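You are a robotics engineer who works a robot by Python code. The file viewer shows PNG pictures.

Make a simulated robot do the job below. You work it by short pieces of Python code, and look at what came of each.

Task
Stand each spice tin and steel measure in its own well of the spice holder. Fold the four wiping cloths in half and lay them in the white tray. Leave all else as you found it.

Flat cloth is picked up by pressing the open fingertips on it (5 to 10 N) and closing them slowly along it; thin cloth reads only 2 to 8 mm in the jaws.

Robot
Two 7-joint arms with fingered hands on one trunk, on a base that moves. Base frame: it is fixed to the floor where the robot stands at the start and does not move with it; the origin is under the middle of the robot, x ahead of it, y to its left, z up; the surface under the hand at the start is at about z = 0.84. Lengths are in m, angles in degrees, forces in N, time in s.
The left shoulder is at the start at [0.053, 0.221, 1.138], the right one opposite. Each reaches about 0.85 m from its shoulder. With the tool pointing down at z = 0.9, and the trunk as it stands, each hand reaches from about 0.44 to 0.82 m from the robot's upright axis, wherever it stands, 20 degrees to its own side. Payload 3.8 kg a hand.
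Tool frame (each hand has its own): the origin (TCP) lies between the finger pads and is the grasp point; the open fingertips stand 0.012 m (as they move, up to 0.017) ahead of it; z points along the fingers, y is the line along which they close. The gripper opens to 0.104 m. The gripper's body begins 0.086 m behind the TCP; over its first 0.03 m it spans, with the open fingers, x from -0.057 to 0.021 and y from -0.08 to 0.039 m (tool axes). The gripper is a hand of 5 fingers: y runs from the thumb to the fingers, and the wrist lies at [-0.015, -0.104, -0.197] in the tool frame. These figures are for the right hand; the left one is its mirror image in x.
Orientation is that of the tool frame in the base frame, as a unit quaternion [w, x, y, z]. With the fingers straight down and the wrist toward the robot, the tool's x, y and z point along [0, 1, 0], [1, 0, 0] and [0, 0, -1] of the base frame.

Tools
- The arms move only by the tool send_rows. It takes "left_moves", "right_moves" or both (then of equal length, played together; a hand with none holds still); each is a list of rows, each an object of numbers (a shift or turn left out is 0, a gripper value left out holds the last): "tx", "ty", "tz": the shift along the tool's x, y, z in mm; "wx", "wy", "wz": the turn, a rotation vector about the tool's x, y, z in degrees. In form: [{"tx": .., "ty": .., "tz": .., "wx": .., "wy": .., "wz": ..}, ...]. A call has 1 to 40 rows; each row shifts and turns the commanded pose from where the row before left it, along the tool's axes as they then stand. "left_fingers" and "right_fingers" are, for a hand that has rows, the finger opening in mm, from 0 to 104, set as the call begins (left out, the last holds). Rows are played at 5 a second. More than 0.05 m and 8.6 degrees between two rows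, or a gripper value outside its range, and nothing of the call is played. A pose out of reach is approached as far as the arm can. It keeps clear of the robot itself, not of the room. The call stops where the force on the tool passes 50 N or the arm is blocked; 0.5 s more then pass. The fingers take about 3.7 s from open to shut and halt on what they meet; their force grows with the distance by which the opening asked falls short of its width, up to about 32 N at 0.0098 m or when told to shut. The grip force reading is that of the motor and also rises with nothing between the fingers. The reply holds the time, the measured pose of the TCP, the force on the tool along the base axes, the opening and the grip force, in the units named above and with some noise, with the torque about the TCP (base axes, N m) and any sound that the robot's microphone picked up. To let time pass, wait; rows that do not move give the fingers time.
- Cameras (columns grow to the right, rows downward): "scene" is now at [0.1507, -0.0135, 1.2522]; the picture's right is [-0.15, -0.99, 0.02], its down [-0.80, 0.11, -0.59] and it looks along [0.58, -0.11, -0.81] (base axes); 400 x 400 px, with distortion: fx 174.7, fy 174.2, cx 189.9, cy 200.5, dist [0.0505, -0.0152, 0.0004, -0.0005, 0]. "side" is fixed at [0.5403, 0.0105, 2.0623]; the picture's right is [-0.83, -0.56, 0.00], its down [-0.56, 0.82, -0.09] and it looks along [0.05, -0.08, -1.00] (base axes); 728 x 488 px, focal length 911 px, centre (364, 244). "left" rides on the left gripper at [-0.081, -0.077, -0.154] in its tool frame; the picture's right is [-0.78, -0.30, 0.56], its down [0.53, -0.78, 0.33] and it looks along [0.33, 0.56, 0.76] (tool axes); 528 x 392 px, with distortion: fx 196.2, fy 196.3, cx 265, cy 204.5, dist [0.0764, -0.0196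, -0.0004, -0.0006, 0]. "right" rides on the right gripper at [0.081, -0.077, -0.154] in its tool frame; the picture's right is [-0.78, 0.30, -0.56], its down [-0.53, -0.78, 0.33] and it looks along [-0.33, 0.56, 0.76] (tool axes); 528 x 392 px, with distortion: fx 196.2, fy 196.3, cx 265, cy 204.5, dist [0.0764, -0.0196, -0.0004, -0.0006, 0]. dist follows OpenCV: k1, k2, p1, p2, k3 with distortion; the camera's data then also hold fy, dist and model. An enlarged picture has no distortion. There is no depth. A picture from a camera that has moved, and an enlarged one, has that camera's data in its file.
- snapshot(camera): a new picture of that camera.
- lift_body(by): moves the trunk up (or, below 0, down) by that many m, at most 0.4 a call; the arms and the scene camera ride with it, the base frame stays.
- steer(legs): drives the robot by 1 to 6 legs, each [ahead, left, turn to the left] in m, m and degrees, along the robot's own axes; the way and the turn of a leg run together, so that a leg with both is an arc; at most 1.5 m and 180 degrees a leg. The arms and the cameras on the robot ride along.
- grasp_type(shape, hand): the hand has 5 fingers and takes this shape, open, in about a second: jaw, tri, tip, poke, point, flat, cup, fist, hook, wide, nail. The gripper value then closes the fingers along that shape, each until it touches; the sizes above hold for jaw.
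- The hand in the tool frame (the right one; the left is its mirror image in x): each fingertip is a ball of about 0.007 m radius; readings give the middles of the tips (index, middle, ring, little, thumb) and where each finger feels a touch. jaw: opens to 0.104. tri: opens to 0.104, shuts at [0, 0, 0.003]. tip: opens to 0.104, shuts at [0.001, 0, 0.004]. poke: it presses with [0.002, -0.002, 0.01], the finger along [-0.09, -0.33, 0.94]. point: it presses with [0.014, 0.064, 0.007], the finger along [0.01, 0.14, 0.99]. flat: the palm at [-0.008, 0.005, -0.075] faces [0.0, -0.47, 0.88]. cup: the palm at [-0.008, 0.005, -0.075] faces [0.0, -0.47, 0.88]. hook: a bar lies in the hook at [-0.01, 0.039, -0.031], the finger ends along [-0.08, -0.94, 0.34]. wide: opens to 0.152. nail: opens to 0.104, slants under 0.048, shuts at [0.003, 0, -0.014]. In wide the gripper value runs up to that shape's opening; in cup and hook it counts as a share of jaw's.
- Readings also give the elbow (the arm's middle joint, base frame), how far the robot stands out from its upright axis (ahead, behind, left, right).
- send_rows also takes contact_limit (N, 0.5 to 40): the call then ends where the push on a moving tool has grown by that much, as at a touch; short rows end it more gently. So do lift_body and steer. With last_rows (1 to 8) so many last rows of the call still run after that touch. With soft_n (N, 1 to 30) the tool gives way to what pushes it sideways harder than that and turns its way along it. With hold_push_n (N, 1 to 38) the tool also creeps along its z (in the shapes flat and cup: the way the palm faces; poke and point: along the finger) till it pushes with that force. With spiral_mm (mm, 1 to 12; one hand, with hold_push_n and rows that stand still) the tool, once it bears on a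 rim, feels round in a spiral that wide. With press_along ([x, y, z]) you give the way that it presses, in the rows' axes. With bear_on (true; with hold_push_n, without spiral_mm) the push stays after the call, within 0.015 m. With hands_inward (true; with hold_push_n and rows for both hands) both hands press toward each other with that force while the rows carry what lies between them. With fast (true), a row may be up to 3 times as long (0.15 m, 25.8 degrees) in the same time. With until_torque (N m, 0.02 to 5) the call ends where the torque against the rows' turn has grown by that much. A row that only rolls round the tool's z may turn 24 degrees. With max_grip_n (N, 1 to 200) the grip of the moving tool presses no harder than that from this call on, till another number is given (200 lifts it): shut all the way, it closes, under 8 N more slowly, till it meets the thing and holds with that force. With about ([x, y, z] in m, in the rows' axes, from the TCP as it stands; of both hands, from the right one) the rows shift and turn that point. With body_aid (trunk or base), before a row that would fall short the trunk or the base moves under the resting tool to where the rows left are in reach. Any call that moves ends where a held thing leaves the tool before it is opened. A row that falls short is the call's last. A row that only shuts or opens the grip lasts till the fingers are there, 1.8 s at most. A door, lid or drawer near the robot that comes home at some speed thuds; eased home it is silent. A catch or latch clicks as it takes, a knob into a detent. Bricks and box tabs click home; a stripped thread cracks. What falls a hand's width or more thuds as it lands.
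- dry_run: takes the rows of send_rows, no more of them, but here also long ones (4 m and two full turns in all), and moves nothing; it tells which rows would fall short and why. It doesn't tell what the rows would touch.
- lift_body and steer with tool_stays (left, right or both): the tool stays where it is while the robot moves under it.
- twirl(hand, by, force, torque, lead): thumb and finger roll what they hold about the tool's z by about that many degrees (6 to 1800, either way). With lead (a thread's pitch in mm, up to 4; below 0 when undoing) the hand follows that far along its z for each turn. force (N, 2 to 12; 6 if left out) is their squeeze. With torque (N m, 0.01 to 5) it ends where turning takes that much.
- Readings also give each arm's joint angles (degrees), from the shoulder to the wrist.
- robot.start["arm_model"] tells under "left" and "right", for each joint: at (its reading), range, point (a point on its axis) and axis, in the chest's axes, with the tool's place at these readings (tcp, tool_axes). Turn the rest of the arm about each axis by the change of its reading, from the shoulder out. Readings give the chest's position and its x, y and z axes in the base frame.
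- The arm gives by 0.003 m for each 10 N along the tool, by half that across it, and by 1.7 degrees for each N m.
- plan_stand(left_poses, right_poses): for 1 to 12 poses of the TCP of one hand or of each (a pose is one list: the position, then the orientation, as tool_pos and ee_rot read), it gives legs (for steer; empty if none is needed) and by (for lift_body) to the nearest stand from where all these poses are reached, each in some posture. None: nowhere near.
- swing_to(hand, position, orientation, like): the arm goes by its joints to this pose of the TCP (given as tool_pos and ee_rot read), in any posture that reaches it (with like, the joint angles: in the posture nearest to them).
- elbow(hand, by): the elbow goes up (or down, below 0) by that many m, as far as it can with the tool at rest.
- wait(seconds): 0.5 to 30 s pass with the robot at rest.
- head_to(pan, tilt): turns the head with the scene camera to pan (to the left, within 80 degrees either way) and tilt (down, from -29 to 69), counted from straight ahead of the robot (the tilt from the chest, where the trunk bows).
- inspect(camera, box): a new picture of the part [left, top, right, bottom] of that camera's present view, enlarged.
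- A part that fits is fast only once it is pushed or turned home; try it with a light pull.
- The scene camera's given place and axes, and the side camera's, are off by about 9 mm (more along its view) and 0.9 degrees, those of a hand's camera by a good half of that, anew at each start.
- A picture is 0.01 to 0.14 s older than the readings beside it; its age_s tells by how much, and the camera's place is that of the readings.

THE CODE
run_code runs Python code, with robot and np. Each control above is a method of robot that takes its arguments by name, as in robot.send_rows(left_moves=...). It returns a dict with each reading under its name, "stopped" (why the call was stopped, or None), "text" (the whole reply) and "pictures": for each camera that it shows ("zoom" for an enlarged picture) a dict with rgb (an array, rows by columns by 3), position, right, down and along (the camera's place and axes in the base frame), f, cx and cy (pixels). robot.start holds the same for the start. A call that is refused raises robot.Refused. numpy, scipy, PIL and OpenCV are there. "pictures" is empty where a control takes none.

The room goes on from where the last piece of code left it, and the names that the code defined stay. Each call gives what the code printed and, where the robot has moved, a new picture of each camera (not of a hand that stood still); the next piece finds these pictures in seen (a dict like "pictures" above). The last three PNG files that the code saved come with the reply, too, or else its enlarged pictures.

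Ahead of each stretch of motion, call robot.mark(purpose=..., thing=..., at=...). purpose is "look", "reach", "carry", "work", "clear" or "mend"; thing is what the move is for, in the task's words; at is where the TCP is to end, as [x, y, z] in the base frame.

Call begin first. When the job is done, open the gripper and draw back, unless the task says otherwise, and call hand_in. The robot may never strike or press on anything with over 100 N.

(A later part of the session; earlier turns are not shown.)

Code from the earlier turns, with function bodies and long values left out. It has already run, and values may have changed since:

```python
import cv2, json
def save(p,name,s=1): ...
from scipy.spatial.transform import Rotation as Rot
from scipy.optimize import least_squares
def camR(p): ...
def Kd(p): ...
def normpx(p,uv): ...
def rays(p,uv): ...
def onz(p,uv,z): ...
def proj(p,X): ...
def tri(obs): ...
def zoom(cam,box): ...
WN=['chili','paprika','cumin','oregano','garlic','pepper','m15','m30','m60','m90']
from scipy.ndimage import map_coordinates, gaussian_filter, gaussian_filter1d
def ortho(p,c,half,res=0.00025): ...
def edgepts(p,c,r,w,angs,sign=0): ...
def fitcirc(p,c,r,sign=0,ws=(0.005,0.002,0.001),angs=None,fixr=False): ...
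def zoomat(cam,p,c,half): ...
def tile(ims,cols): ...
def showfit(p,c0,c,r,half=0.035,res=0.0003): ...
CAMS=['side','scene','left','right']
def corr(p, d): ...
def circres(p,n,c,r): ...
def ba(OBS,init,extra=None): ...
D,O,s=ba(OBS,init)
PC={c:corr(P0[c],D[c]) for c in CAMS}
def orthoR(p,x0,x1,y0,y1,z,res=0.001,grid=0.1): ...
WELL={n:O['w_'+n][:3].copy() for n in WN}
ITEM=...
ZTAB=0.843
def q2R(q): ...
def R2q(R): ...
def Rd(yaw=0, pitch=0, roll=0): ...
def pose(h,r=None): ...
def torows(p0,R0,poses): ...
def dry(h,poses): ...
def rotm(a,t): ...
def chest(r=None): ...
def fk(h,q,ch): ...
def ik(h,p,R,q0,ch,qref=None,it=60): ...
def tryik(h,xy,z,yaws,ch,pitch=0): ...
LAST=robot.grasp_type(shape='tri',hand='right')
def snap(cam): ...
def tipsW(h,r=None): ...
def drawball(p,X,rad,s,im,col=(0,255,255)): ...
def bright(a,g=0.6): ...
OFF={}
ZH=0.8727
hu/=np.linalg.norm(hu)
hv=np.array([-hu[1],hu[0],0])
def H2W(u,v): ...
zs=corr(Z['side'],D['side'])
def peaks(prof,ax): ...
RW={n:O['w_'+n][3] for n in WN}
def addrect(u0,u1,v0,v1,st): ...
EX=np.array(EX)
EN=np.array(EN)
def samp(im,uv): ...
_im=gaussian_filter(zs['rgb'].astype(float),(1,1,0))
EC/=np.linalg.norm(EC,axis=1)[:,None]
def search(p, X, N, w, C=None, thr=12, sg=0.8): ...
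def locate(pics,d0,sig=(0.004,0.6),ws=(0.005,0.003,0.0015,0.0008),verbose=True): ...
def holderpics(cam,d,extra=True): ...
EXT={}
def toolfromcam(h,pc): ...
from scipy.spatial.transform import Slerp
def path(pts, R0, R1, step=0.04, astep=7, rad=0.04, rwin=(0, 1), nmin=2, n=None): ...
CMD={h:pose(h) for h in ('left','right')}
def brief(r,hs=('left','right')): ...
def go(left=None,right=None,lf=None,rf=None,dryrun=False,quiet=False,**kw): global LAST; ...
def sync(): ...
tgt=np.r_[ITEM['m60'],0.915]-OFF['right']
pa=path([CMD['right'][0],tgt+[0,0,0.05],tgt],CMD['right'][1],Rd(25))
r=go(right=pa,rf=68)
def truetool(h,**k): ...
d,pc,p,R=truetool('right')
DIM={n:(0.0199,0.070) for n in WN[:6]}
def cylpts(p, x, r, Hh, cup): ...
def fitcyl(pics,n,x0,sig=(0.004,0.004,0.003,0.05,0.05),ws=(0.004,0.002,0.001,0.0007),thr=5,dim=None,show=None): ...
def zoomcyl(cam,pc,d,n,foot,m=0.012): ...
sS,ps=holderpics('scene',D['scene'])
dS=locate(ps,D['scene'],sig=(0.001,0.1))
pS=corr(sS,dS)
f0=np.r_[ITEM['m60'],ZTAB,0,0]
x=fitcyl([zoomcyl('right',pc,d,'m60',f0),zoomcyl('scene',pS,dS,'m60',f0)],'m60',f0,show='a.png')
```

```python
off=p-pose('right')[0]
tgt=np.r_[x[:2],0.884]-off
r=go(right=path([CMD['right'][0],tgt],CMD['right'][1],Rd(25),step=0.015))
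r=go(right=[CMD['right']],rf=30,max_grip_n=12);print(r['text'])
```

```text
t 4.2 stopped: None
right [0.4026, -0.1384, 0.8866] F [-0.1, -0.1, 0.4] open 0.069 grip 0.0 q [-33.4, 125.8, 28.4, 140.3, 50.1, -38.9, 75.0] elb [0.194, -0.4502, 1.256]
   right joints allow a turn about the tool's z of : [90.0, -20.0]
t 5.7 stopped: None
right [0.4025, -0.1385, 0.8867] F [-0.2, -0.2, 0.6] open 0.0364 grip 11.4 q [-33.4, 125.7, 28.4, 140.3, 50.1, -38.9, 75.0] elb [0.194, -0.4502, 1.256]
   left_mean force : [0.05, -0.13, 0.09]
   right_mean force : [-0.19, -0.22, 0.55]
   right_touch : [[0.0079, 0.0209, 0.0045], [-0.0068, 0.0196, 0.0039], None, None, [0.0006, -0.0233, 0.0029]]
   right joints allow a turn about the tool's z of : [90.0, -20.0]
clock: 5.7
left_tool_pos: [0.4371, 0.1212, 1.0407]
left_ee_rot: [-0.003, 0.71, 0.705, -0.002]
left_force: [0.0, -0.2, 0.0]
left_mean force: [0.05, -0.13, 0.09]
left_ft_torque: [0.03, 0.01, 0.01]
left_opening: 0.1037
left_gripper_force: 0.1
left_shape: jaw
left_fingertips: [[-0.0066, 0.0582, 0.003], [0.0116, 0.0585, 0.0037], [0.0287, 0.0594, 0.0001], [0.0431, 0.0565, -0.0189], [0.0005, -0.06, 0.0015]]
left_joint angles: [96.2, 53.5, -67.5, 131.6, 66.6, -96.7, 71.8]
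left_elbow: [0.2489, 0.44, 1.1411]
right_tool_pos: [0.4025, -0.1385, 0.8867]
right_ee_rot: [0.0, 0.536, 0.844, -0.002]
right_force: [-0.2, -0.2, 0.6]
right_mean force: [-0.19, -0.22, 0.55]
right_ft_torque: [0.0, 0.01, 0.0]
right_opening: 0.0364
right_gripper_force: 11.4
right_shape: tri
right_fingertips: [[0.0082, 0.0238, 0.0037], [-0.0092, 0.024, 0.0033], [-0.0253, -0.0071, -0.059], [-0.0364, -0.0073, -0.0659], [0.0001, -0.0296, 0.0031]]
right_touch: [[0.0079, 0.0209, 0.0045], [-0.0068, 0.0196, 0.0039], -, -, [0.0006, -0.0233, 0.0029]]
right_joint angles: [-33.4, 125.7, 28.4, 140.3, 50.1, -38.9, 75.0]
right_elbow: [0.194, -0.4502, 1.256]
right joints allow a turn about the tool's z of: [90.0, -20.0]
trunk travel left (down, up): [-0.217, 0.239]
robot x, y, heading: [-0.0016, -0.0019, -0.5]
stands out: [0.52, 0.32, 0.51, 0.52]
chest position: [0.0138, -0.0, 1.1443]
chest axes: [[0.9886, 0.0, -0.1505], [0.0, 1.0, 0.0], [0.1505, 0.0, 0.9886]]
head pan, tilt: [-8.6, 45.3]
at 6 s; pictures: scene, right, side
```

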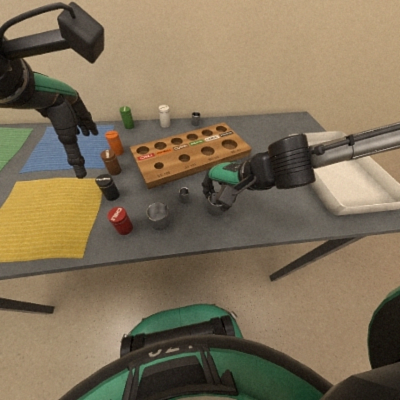

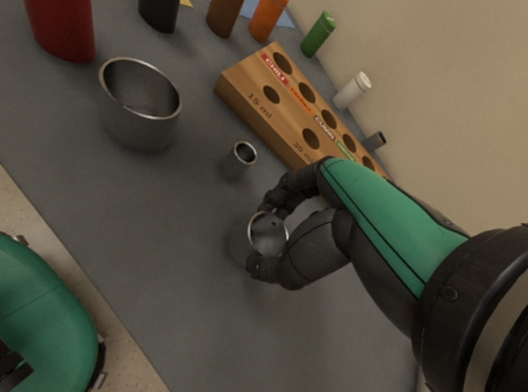

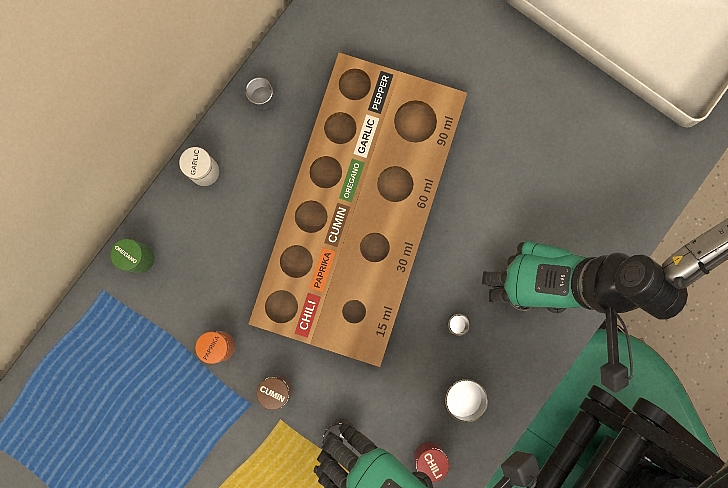

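```python
HELD={}
def measure(h,n,guess=None,scene=True,show='a.png',**k):
    d,pc,p,R=truetool(h)
    if guess is None:
        ft,axt=HELD[h];a=R.apply(axt);guess=np.r_[p+R.apply(ft),a[:2]/a[2]]
    pics=[zoomcyl(h,pc,d,n,guess)]
    if scene:
        sS,ps=holderpics('scene',D['scene']);dS=locate(ps,D['scene'],sig=(0.002,0.2),verbose=False);pics.append(zoomcyl('scene',corr(sS,dS),dS,n,guess))
    x=fitcyl(pics,n,guess,show=show,**k);a=np.r_[x[3:],1];a/=np.linalg.norm(a)
    HELD[h]=(R.inv().apply(x[:3]-p),R.inv().apply(a));print('in tool',np.round(HELD[h][0]*1000,1),HELD[h][1])
    return x,p-pose(h)[0]
x,off=measure('right','m60',guess=np.r_[x[:3],0,0],show='b.png')
```

```text
locate: inliers 687 of 875 d [-2.5  5.1  3.1] [0.31 0.2  0.11]
right true-told mm [ 1.9  2.9 -2.5] rot [ 0.23 -0.04 -0.  ]
m60 foot [ 0.4041 -0.1362  0.8429] tilt deg [-0.1  0.9] inl [(104, 129), (69, 104)]
in tool [-0.4 -0.5 41.4] [ 0.0166  0.0035 -0.9999]
at 6 s; pictures: b.png
```

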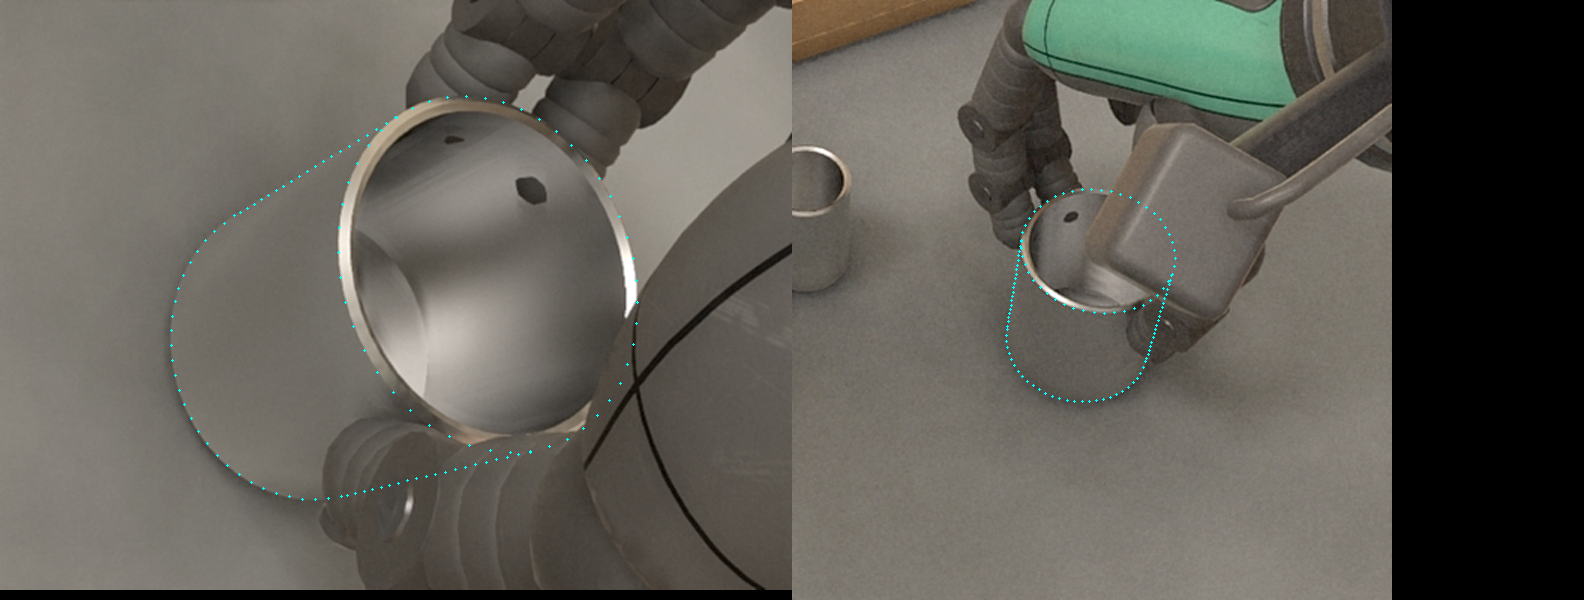

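```python
def carry(h,n,yaw,off,clear=0.90,pitch=0,gap=0.006,via=None,dryrun=False,R1=None,**kw):
    R1=R1 or Rd(yaw,pitch);p0,R0=CMD[h];ft=HELD[h][0]
    tgt=np.r_[WELL[n][:2],ZH+gap]-R1.apply(ft)-off
    zc=clear+ft[2]-off[2]
    pts=[p0,np.r_[p0[:2],zc]]+([np.r_[v,zc] for v in via] if via else [])+[np.r_[tgt[:2],zc],tgt]
    pa=path(pts,R0,R1,rad=0.035,rwin=(0.08,0.92))
    if not dryrun: robot.mark(purpose='carry',thing=NAME[n],at=[float(a) for a in tgt-[0,0,0.026]])
    return go(**{h:pa},dryrun=dryrun,**kw)
NAME={n:'spice tin '+n for n in WN[:6]};NAME.update({n:'steel measure %s ml'%n[1:] for n in WN[6:]})
r=carry('right','m60',17,off,clear=0.905)
x,off=measure('right','m60');print('err mm',(x[:3]-WELL['m60'])*1000)
```

```text
t 8.2 stopped: None
right [0.6182, -0.1627, 0.9224] F [0.2, 0.0, -0.2] open 0.0367 grip 12.2 q [-50.2, 142.8, 43.7, 93.0, 90.0, -32.9, 40.4] elb [0.2741, -0.3811, 1.2469]
   right_touch : [[0.0076, 0.0209, 0.0043], [-0.0073, 0.019, 0.0042], None, None, [0.0015, -0.0235, 0.0034]]
   right joints allow a turn about the tool's z of : [50.0, -60.0]
locate: inliers 887 of 1069 d [-4.8  3.9  2.4] [0.34 0.21 0.05]
right true-told mm [ 1.2  5.  -3. ] rot [ 0.22 -0.1   0.09]
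m60 foot [ 0.6191 -0.1579  0.8776] tilt deg [-0.   0.3] inl [(106, 134), (95, 124)]
in tool [-0.1 -0.5 41.8] [ 0.0051  0.0017 -1.    ]
err mm [-1.2166  3.1144  4.8379]
at 8 s; pictures: scene, right, side, a.png
```

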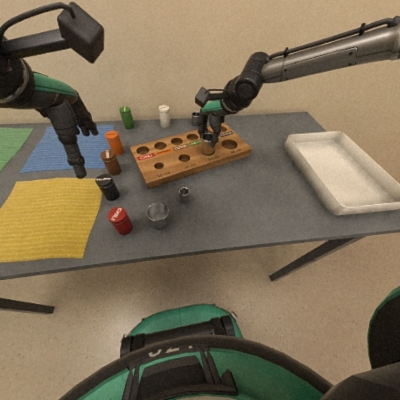

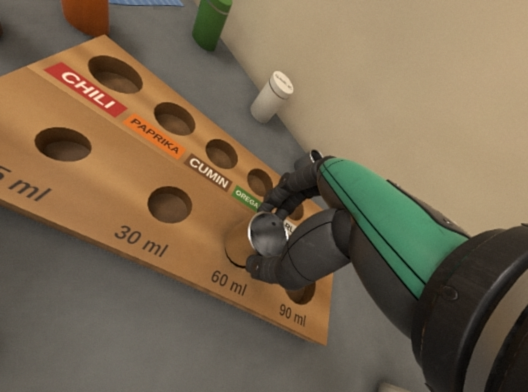

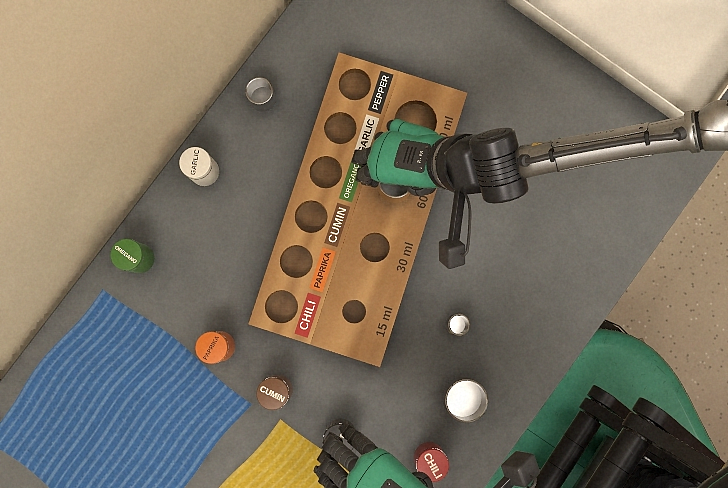

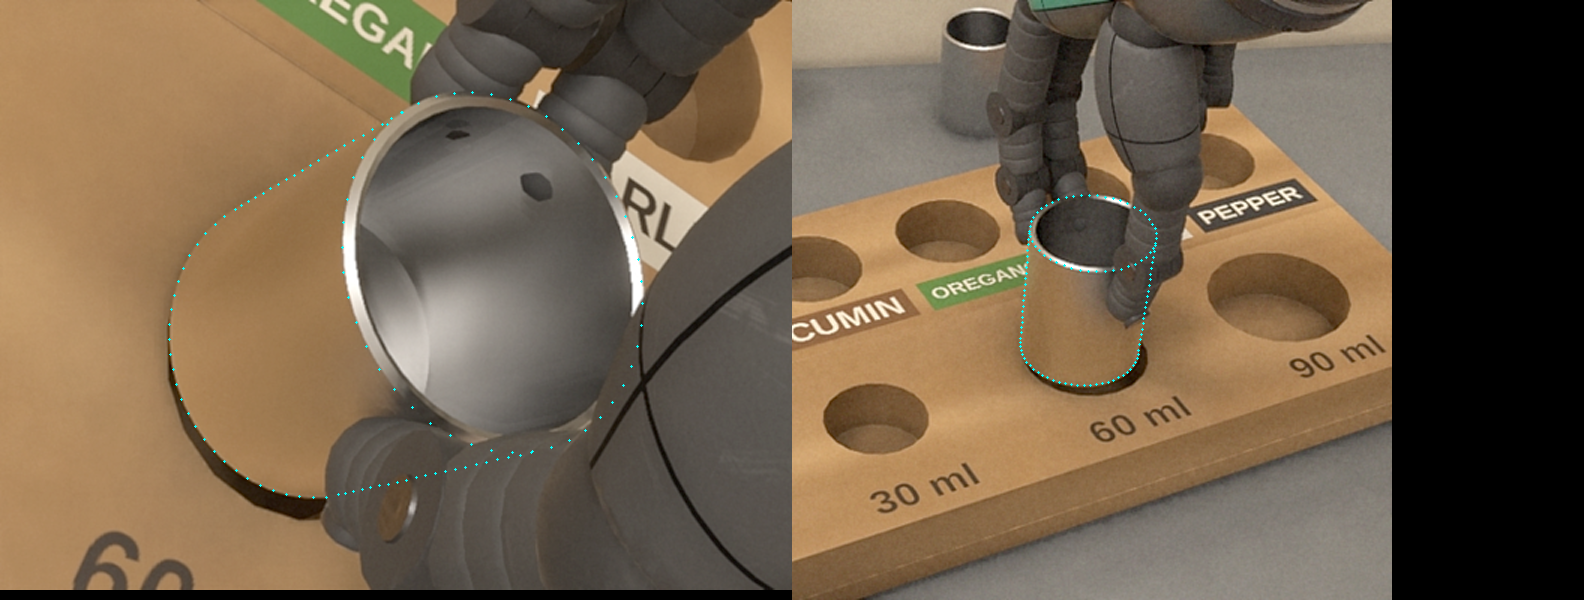

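```python
def insert(h,n,x,depth=0.024,lim=4):
    p0,R0=CMD[h];e=x[:3]-np.r_[WELL[n][:2],ZH];e[:2]+=0.25*x[3:]*0.02
    a=p0-np.r_[e[:2],max(e[2]-0.003,0)*0.8];zend=p0[2]-e[2]-depth
    pa=[(a,R0),(a-[0,0,0.0015],R0)]
    zs=np.linspace(pa[-1][0][2],zend,8)[1:]
    pa+=[(np.r_[a[:2],z],R0) for z in zs]
    r=go(**{h:pa},contact_limit=lim);print('sunk mm',round((p0[2]-e[2]-pose(h)[0][2])*1000,1));return r
r=insert('right','m60',x)
```

```text
right off by [0.3 1.1 5.6] 0.2
t 10.7 stopped: stopped in row 9 (right hand): the force on the tool changed by as much as was asked; the commanded pose now lies on the row's line, as far along as the tool got
right [0.6203, -0.1654, 0.8992] F [0.4, 0.3, 1.9] open 0.0367 grip 12.2 q [-52.5, 143.6, 42.5, 92.1, 87.4, -30.3, 42.4] elb [0.2801, -0.3781, 1.239]
   right_touch : [[0.0065, 0.0198, 0.0041], [-0.0067, 0.0196, 0.0033], None, None, [0.0005, -0.0228, 0.0026]]
   right joints allow a turn about the tool's z of : [40.0, -60.0]
   stopped in row 9 (right hand) : the force on the tool changed by as much as was asked; the commanded pose now lies on the row's line, as far along as the tool got
sunk mm 18.4
at 11 s; pictures: scene, right, side
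```

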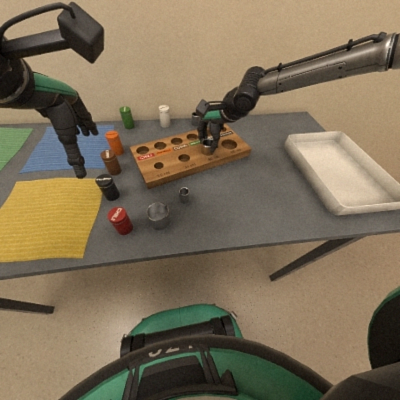

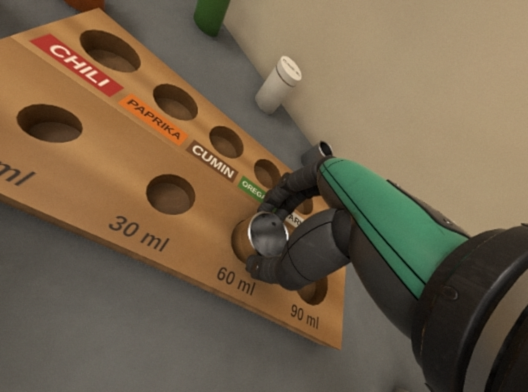

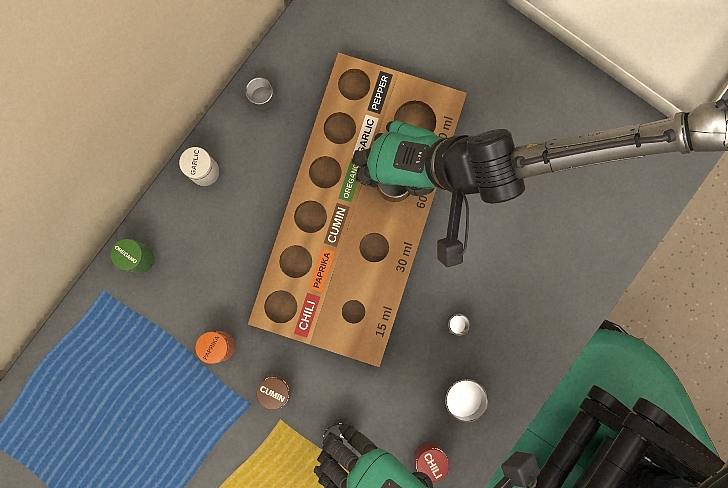

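```python
x,off=measure('right','m60');print('err mm',(x[:3]-WELL['m60'])*1000)
d,pc,p,R=truetool('right')
for n in ('m30','m15','paprika'):
    z=corr(zoomat('right',pc,WELL[n],0.04),d);v=WELL[n]-pc['position'];a0=np.arctan2(v[1],v[0]);an=a0+np.linspace(-0.6,0.6,20);N=np.c_[np.cos(an),np.sin(an),0*an]
    im=gaussian_filter(z['rgb'].astype(float),(1,1,0));ds=np.arange(0.008,0.028,0.0002)
    pr=np.array([samp(im,proj(z,WELL[n]+RW[n]*N-[0,0,k])).mean() for k in ds]);print(n,'depth',ds[np.argmax(abs(np.gradient(pr)))])
s,ps=holderpics('side',D['side']);locate(ps,D['side'],sig=(0.0005,0.1))
```

```text
locate: inliers 896 of 1065 d [-4.7  4.6  2. ] [0.34 0.21 0.06]
right true-told mm [ 0.7  4.5 -2.7] rot [ 0.19 -0.11  0.07]
m60 foot [ 0.6214 -0.1607  0.855 ] tilt deg [-0.8 -0.2] inl [(77, 113), (70, 93)]
in tool [-0.   0.3 41.5] [ 0.001  -0.0113 -0.9999]
err mm [  1.1218   0.2861 -17.7496]
locate: inliers 888 of 1068 d [-4.7  4.6  2. ] [0.34 0.21 0.06]
right true-told mm [ 0.7  4.6 -2.7] rot [ 0.18 -0.11  0.07]
m30 depth 0.01960000000000003
m15 depth 0.02000000000000003
paprika depth 0.01940000000000003
locate: inliers 806 of 1024 d [-4.1  1.7  8. ] [-0.   -0.25 -0.44]
at 11 s; pictures: a.png
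```

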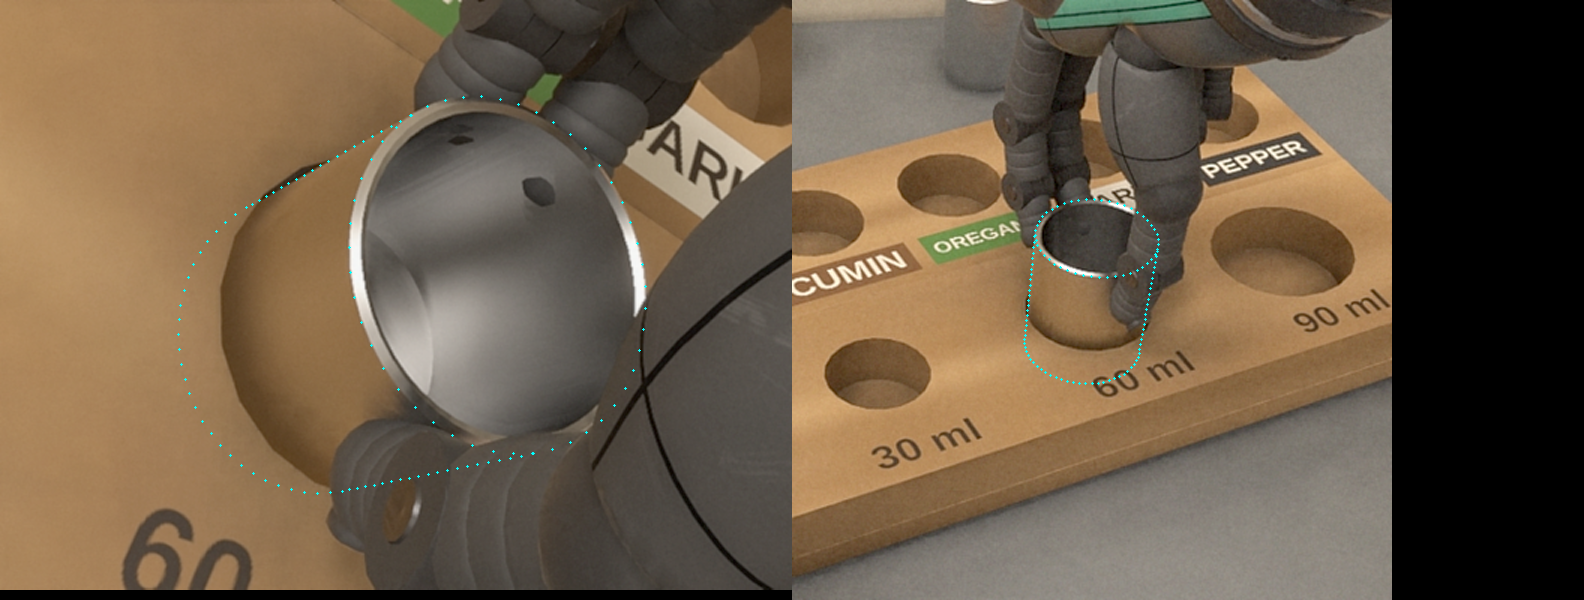

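```python
robot.mark(purpose='clear',thing=NAME['m60'],at=[0.62,-0.165,0.9])
r=go(right=[CMD['right']],rf=62)
robot.mark(purpose='reach',thing=NAME['chili'],at=[0.377,0.103,0.9])
LAST=robot.grasp_type(shape='tri',hand='left');print(LAST['left_fingertips'])
p0,R0=CMD['right']
par=path([p0,p0+[0,0,0.07],[0.48,-0.24,0.99]],R0,Rd(20),rwin=(0.2,1))
tgt=np.r_[ITEM['chili'],0.935]-OFF['left']
pal=path([CMD['left'][0],tgt+[0,0,0.04],tgt],CMD['left'][1],Rd(-55),n=len(par))
go(left=pal,right=par,dryrun=True)
go(left=pal+path([tgt,tgt-[0,0,0.037]],Rd(-55),Rd(-55)),dryrun=True);
```

```text
t 12.4 stopped: None
right [0.6197, -0.1661, 0.8987] F [0.3, 0.2, 0.0] open 0.0622 grip 0.1 q [-52.4, 143.4, 42.4, 92.4, 87.2, -30.3, 42.6] elb [0.2791, -0.3791, 1.239]
   left_mean force : [0.14, -0.13, 0.13]
   right_mean force : [0.34, 0.31, 0.81]
   right joints allow a turn about the tool's z of : [40.0, -60.0]
[[-0.0088, 0.0577, 0.0024], [0.0094, 0.0589, 0.0039], [0.0246, -0.0075, -0.0508], [0.0362, -0.0089, -0.0557], [0.0005, -0.06, 0.0015]]
8 rows; ['every row is in reach']
10 rows; ['every row is in reach']
at 13 s; pictures: scene, right, side
```

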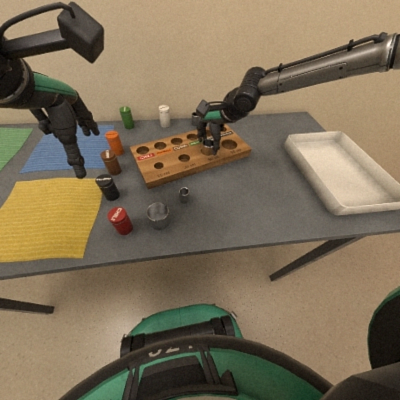

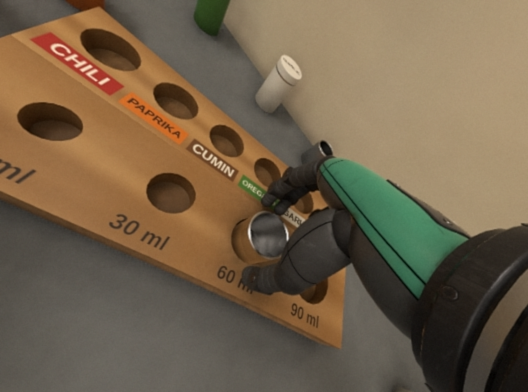

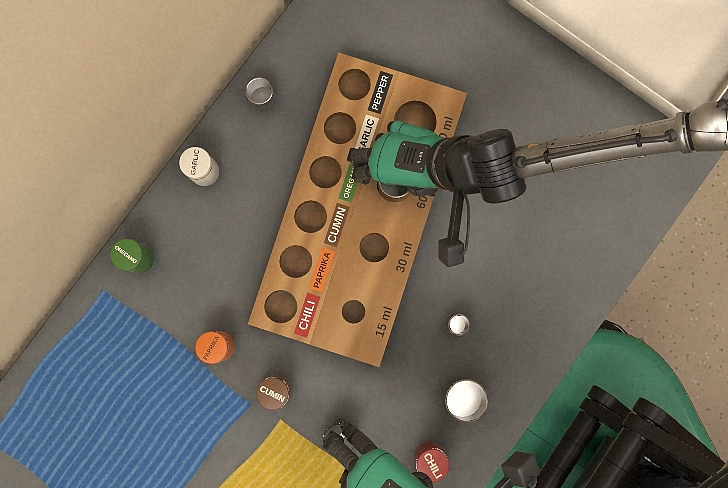

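```python
r=go(left=pal,right=par,lf=62)
x,off=measure('left','chili',guess=np.r_[ITEM['chili'],ZTAB,0,0]);print(off)
```

```text
Traceback (most recent call last):
  File "code25", line 2, in <module>
    r=go(left=pal,right=par,lf=62)
  File "code16", line 103, in go
    r=robot.send_rows(**a,**kw);LAST=r
Refused: row 3 steps farther than a row can; nothing moved
at 13 s; pictures: scene, side
```

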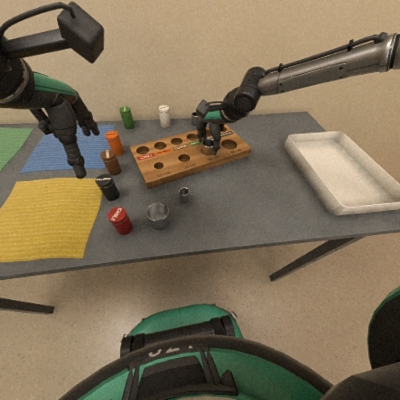

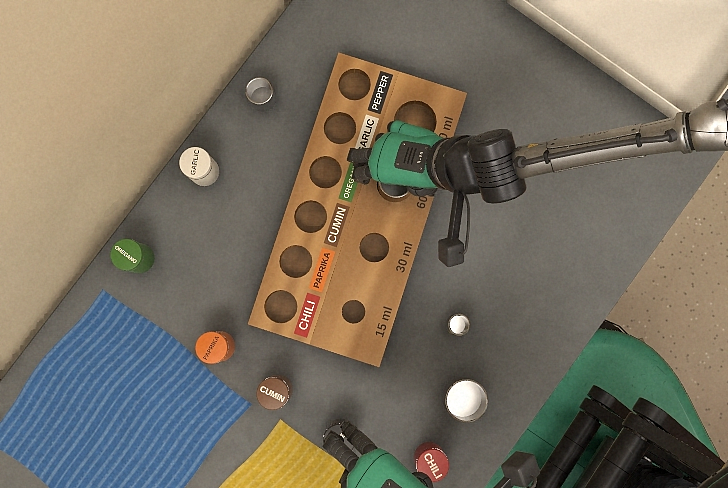

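```python
pal=path([CMD['left'][0],tgt+[0,0,0.04],tgt],CMD['left'][1],Rd(-50))
r=go(left=pal,right=par,lf=62)
x,off=measure('left','chili',guess=np.r_[ITEM['chili'],ZTAB,0,0]);print(off)
```

```text
t 15.7 stopped: None
left [0.3767, 0.1033, 0.9342] F [-0.3, -0.1, 0.2] open 0.0612 grip 0.1 q [78.0, 70.2, -70.5, 140.3, 72.5, -60.4, 21.5] elb [0.174, 0.4861, 1.104]
right [0.4794, -0.2408, 0.9893] F [-0.1, 0.4, 0.0] open 0.0626 grip 0.0 q [-21.7, 108.4, 33.9, 124.1, 86.5, -49.8, 30.9] elb [0.1291, -0.4931, 1.2189]
   left joints allow a turn about the tool's z of : [200.0, -10.0]
   right joints allow a turn about the tool's z of : [140.0, -190.0]
locate: inliers 691 of 1017 d [-1.9 -0.4 -3.6] [-0.33 -0.48  0.27]
left true-told mm [ 7.   3.4 -0.5] rot [ 0.59 -0.32  0.02]
chili foot [0.3809 0.1066 0.8415] tilt deg [-0.3 -0. ] inl [(78, 111), (74, 116)]
in tool [-3.7 -1.6 92.2] [ 0.0122 -0.0055 -0.9999]
[ 0.007   0.0034 -0.0005]
at 16 s; pictures: scene, right, left, side, a.png
```

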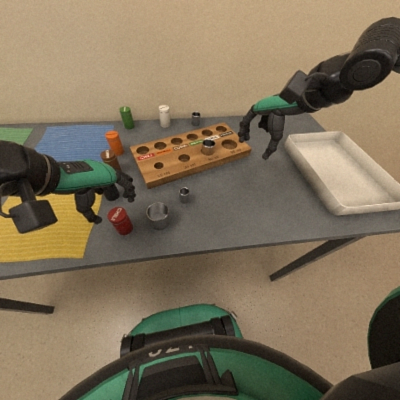

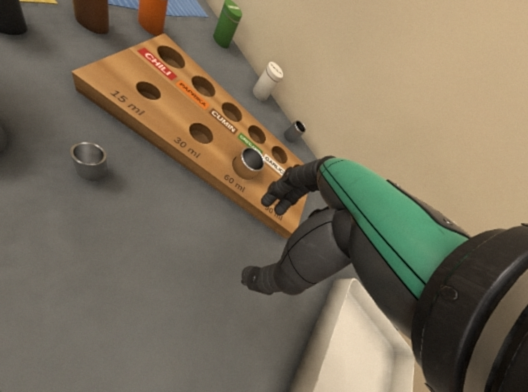

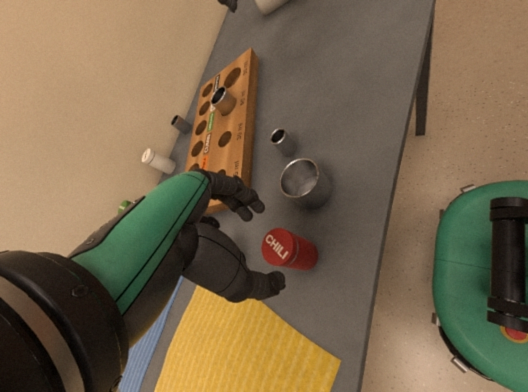

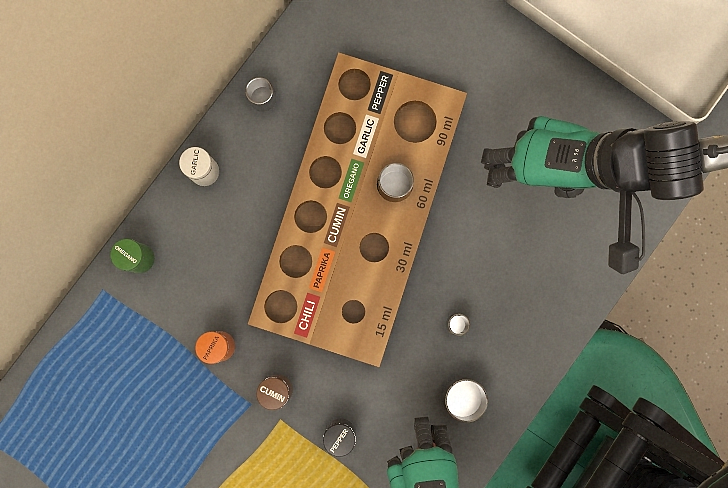

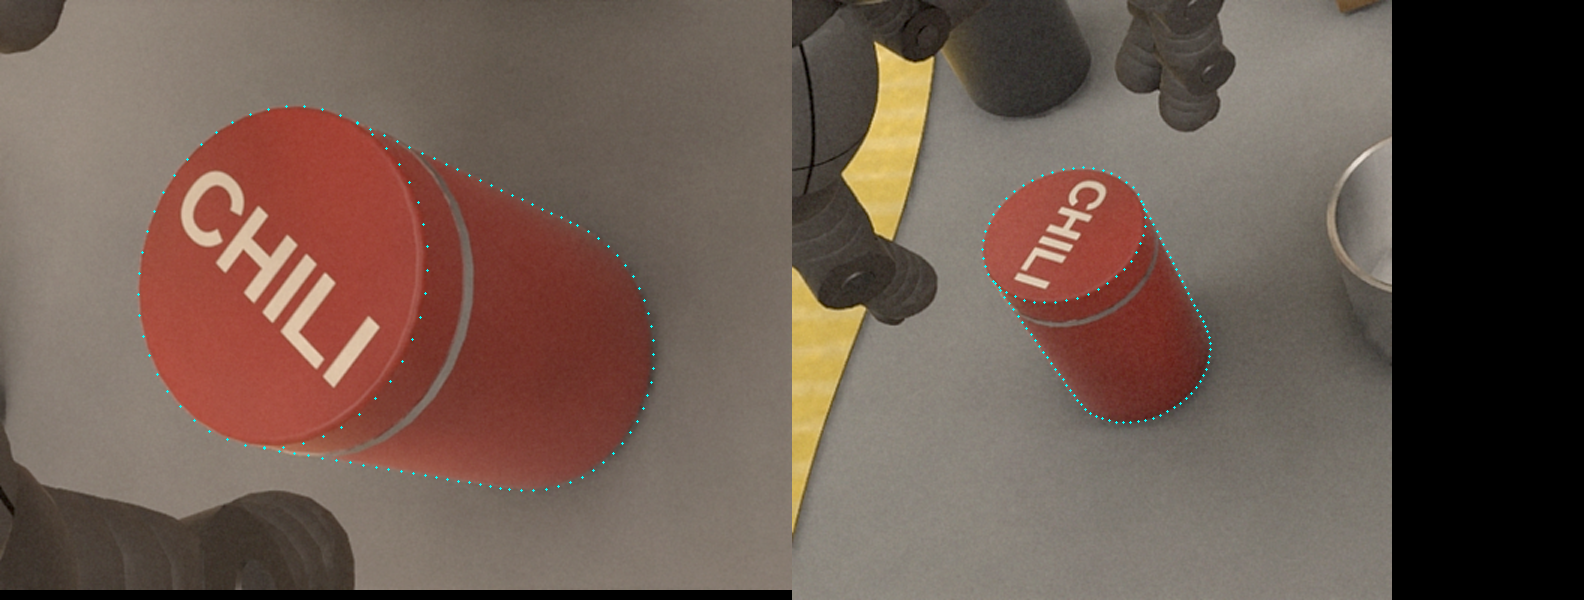

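```python
for n in WN[:6]: DIM[n]=(0.0199,0.0712)
ZTAB=0.8415
DIM.update(m15=(0.01385,0.0415),m30=(0.0178,0.0433),m60=(0.0223,0.0505),m90=(0.0267,0.0515))
def grip(h,n,force=10):
    r=go(**{h:[CMD[h]],h[0]+'f':max(2000*DIM[n][0]-16,5)},max_grip_n=force)
    p,R=pose(h);return r
def descend(h,xy,z,off,R=None):
    R=R or CMD[h][1]
    return go(**{h:path([CMD[h][0],np.r_[xy,z]-off],CMD[h][1],R,step=0.016)},quiet=True)
descend('left',x[:2],0.897,off);grip('left','chili')
x,off=measure('left','chili',guess=np.r_[x[:3],0,0],scene=False)
```

```text
t 18.3 stopped: None
left [0.3737, 0.1034, 0.898] F [-0.1, -0.1, 0.1] open 0.0343 grip 9.6 q [73.2, 70.5, -73.6, 140.2, 65.4, -56.5, 22.3] elb [0.1689, 0.4869, 1.0931]
   left_mean force : [-0.28, -0.15, 0.19]
   left_touch : [[-0.0069, 0.0175, 0.0048], [0.0086, 0.0179, 0.0034], None, None, [-0.0006, -0.0192, 0.0029]]
   right_mean force : [-0.15, 0.36, 0.08]
   left joints allow a turn about the tool's z of : [210.0, -10.0]
locate: inliers 681 of 1072 d [-1.9 -0.2 -3.8] [-0.37 -0.46  0.32]
left true-told mm [ 6.9  3.5 -0.6] rot [ 0.61 -0.33  0.01]
chili foot [0.3826 0.1076 0.8394] tilt deg [-0.7 -0.9] inl [(82, 98)]
in tool [ 1.  1. 58.] [-0.0043  0.0005 -1.    ]
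at 18 s; pictures: scene, left, side, a.png
```

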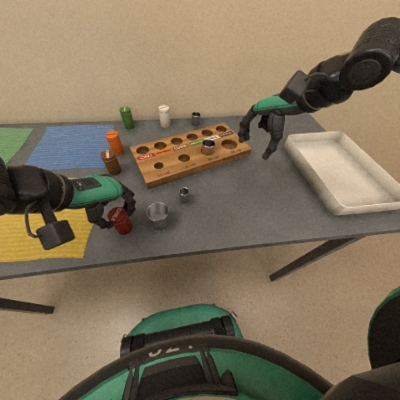

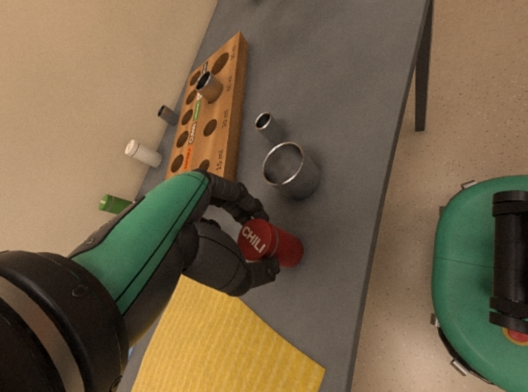

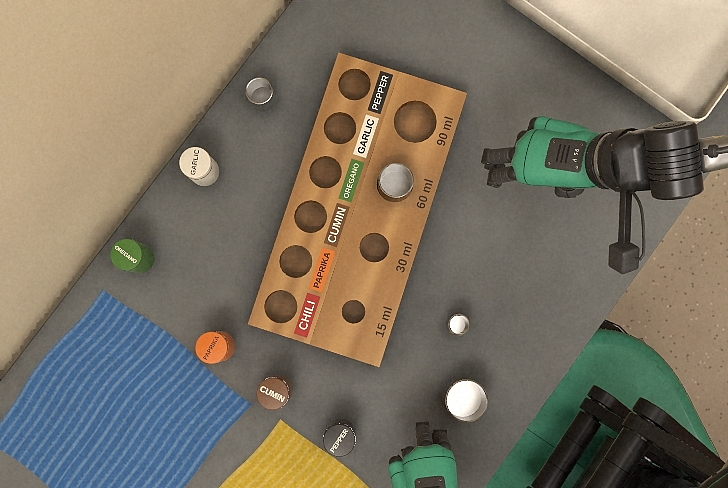

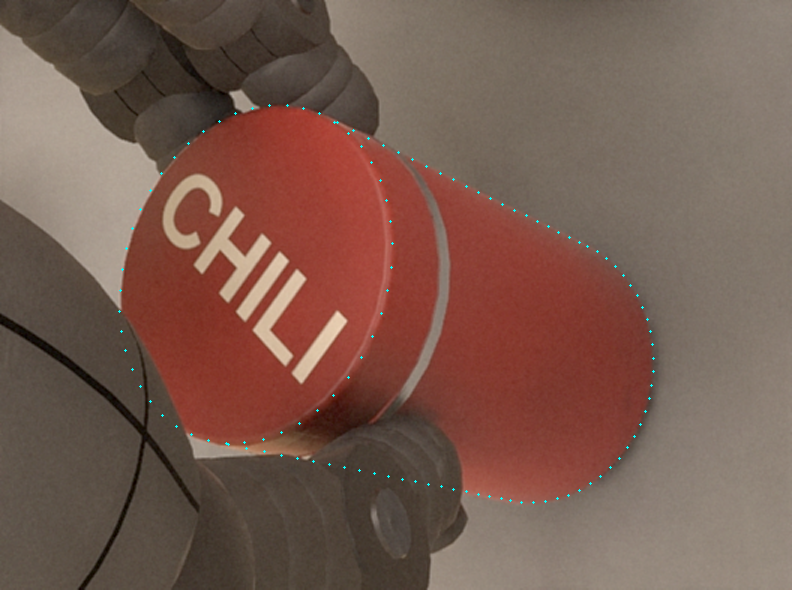

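```python
HELD['left']=(np.array([0.0,0.0,0.056]),np.array([0,0,-1.]))
r=carry('left','chili',-15,np.array([0.005,0.0035,0.0]),clear=0.90)
x,off=measure('left','chili');print('err mm',(x[:3]-WELL['chili'])*1000)
```

```text
t 21.0 stopped: None
left [0.6455, 0.0514, 0.9352] F [0.1, -0.1, -0.4] open 0.034 grip 10.3 q [88.1, 27.2, -75.9, 80.6, 56.4, -68.0, 39.5] elb [0.322, 0.3289, 1.0959]
   left_touch : [[-0.0067, 0.018, 0.0039], [0.0079, 0.0176, 0.0042], None, None, [-0.0002, -0.0205, 0.0028]]
   left joints allow a turn about the tool's z of : [80.0, -90.0]
locate: inliers 811 of 940 d [-3.4  0.1 -4.7] [-0.17 -0.22 -0.06]
left true-told mm [3.3 6.6 0.6] rot [0.25 0.01 0.14]
chili foot [0.6495 0.0596 0.8792] tilt deg [-0.1 -1.4] inl [(76, 97), (51, 73)]
in tool [ 1.4  0.4 56.7] [-0.0189  0.0012 -0.9998]
err mm [-1.2583  4.3415  6.4575]
at 21 s; pictures: scene, left, side, a.png
```

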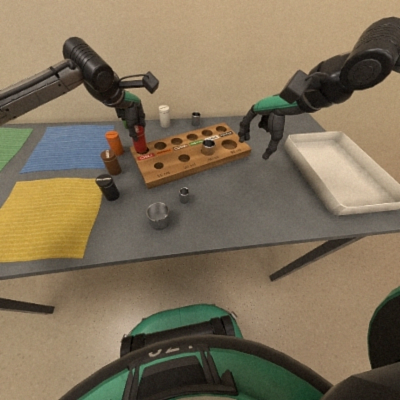

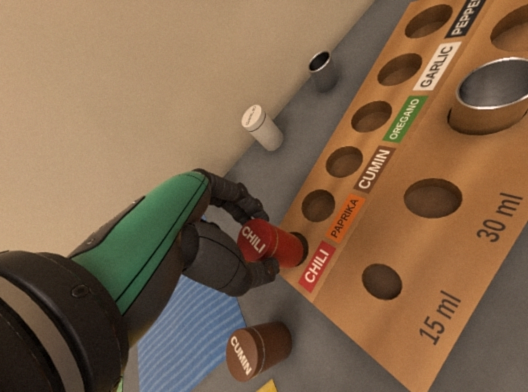

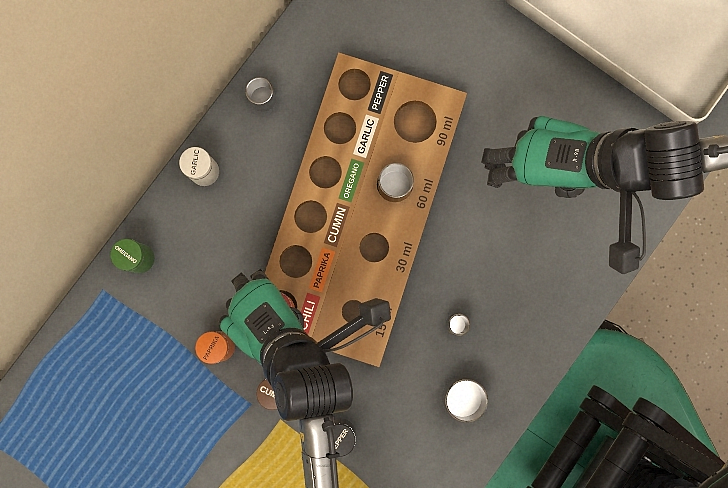

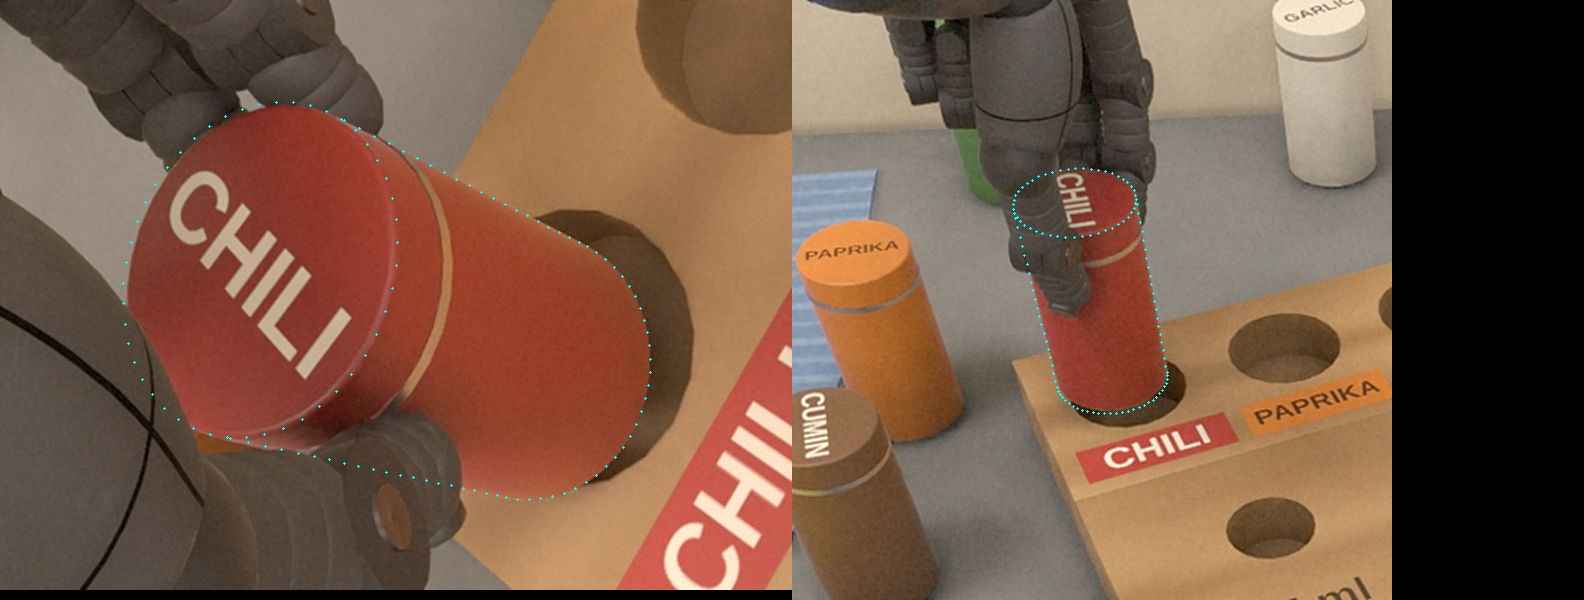

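```python
def insert(h,n,x,depth=0.024,lim=4):
    p0,R0=CMD[h];pm=pose(h)[0];e=x[:3]-np.r_[WELL[n][:2],ZH];e[:2]+=0.25*x[3:]*0.02
    a=p0-np.r_[e[:2],max(e[2]-0.003,0)*0.8];zend=p0[2]-e[2]-depth
    pa=[(a,R0),(a-[0,0,0.0015],R0)]
    pa+=[(np.r_[a[:2],z],R0) for z in np.linspace(pa[-1][0][2],zend,7)[1:]]
    r=go(**{h:pa},contact_limit=lim,quiet=True);sunk=(pm[2]-e[2]-pose(h)[0][2])*1000
    print('sunk mm',round(sunk,1),'F',r[h+'_force'],r['stopped'] is not None);return sunk
def release(h,n,extra=18):
    robot.mark(purpose='clear',thing=NAME[n],at=[float(a) for a in CMD[h][0]])
    return go(**{h:[CMD[h]],h[0]+'f':2000*DIM[n][0]+extra})
s_=insert('left','chili',x)
if s_>16.5: release('left','chili')
```

```text
left off by [ 0.1 -0.2  4.9] 0.2
sunk mm 19.6 F [0.0, 0.1, 0.0] True
t 25.1 stopped: None
left [0.6473, 0.0473, 0.909] F [0.0, -0.3, 0.0] open 0.0571 grip 0.0 q [85.6, 26.4, -76.7, 79.5, 54.1, -65.7, 40.1] elb [0.3219, 0.325, 1.0842]
   left_mean force : [-0.07, -0.09, 0.36]
   right_mean force : [0.05, -0.22, 0.37]
   left joints allow a turn about the tool's z of : [70.0, -90.0]
at 25 s; pictures: scene, left, side
```

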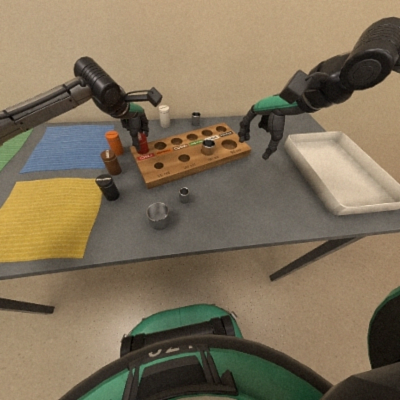

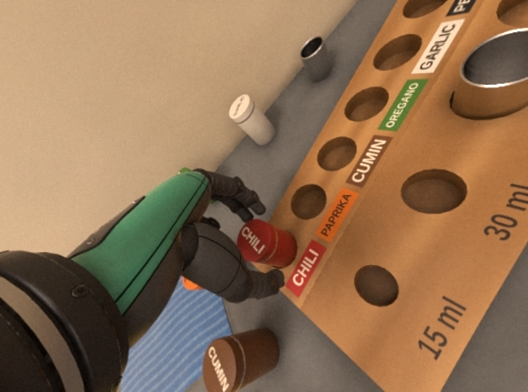

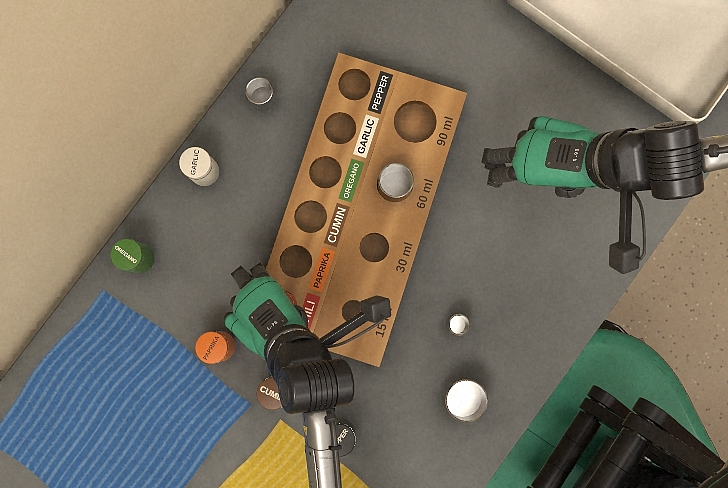

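```python
def reach(h,n,R1,zg,off,zc=0.96,op=None,via=None,dryrun=False,other=None,**kw):
    p0,R0=CMD[h];tgt=np.r_[ITEM[n],zg]-off
    pts=[p0]+([np.r_[p0[:2],zc]] if p0[2]<zc-0.01 else [])+([np.array(v) for v in via] if via else [])+[np.r_[tgt[:2],zc],tgt]
    pa=path(pts,R0,R1,rad=0.025,step=0.035,rwin=(0.15,0.85) if p0[2]<zc-0.01 else (0,0.85))
    a={h:pa};a.update(other or {})
    if not dryrun: robot.mark(purpose='reach',thing=NAME[n],at=[float(v) for v in tgt])
    if op: a[h[0]+'f']=op
    return go(**a,dryrun=dryrun,**kw)
offL=np.array([0.0033,0.0066,0.0006])
r=reach('left','paprika',Rd(-15),0.897,offL)
x,off=measure('left','paprika',guess=np.r_[ITEM['paprika'],ZTAB,0,0])
```

```text
t 27.2 stopped: None
left [0.6862, 0.1386, 0.8951] F [0.0, 0.0, 0.3] open 0.0571 grip 0.1 q [83.3, 32.2, -73.0, 71.1, 60.4, -59.4, 25.1] elb [0.308, 0.3532, 1.078]
   left joints allow a turn about the tool's z of : [50.0, -90.0]
locate: inliers 280 of 368 d [-1.7  1.8 -6. ] [-0.03 -0.65  0.01]
left true-told mm [1.8 7.1 1.1] rot [ 0.47 -0.33  0.13]
paprika foot [0.6904 0.1456 0.8413] tilt deg [-1.2 -0.5] inl [(97, 117), (52, 74)]
in tool [ 0.3  2.1 55. ] [-0.0117 -0.0121 -0.9999]
at 27 s; pictures: scene, left, side, a.png
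```

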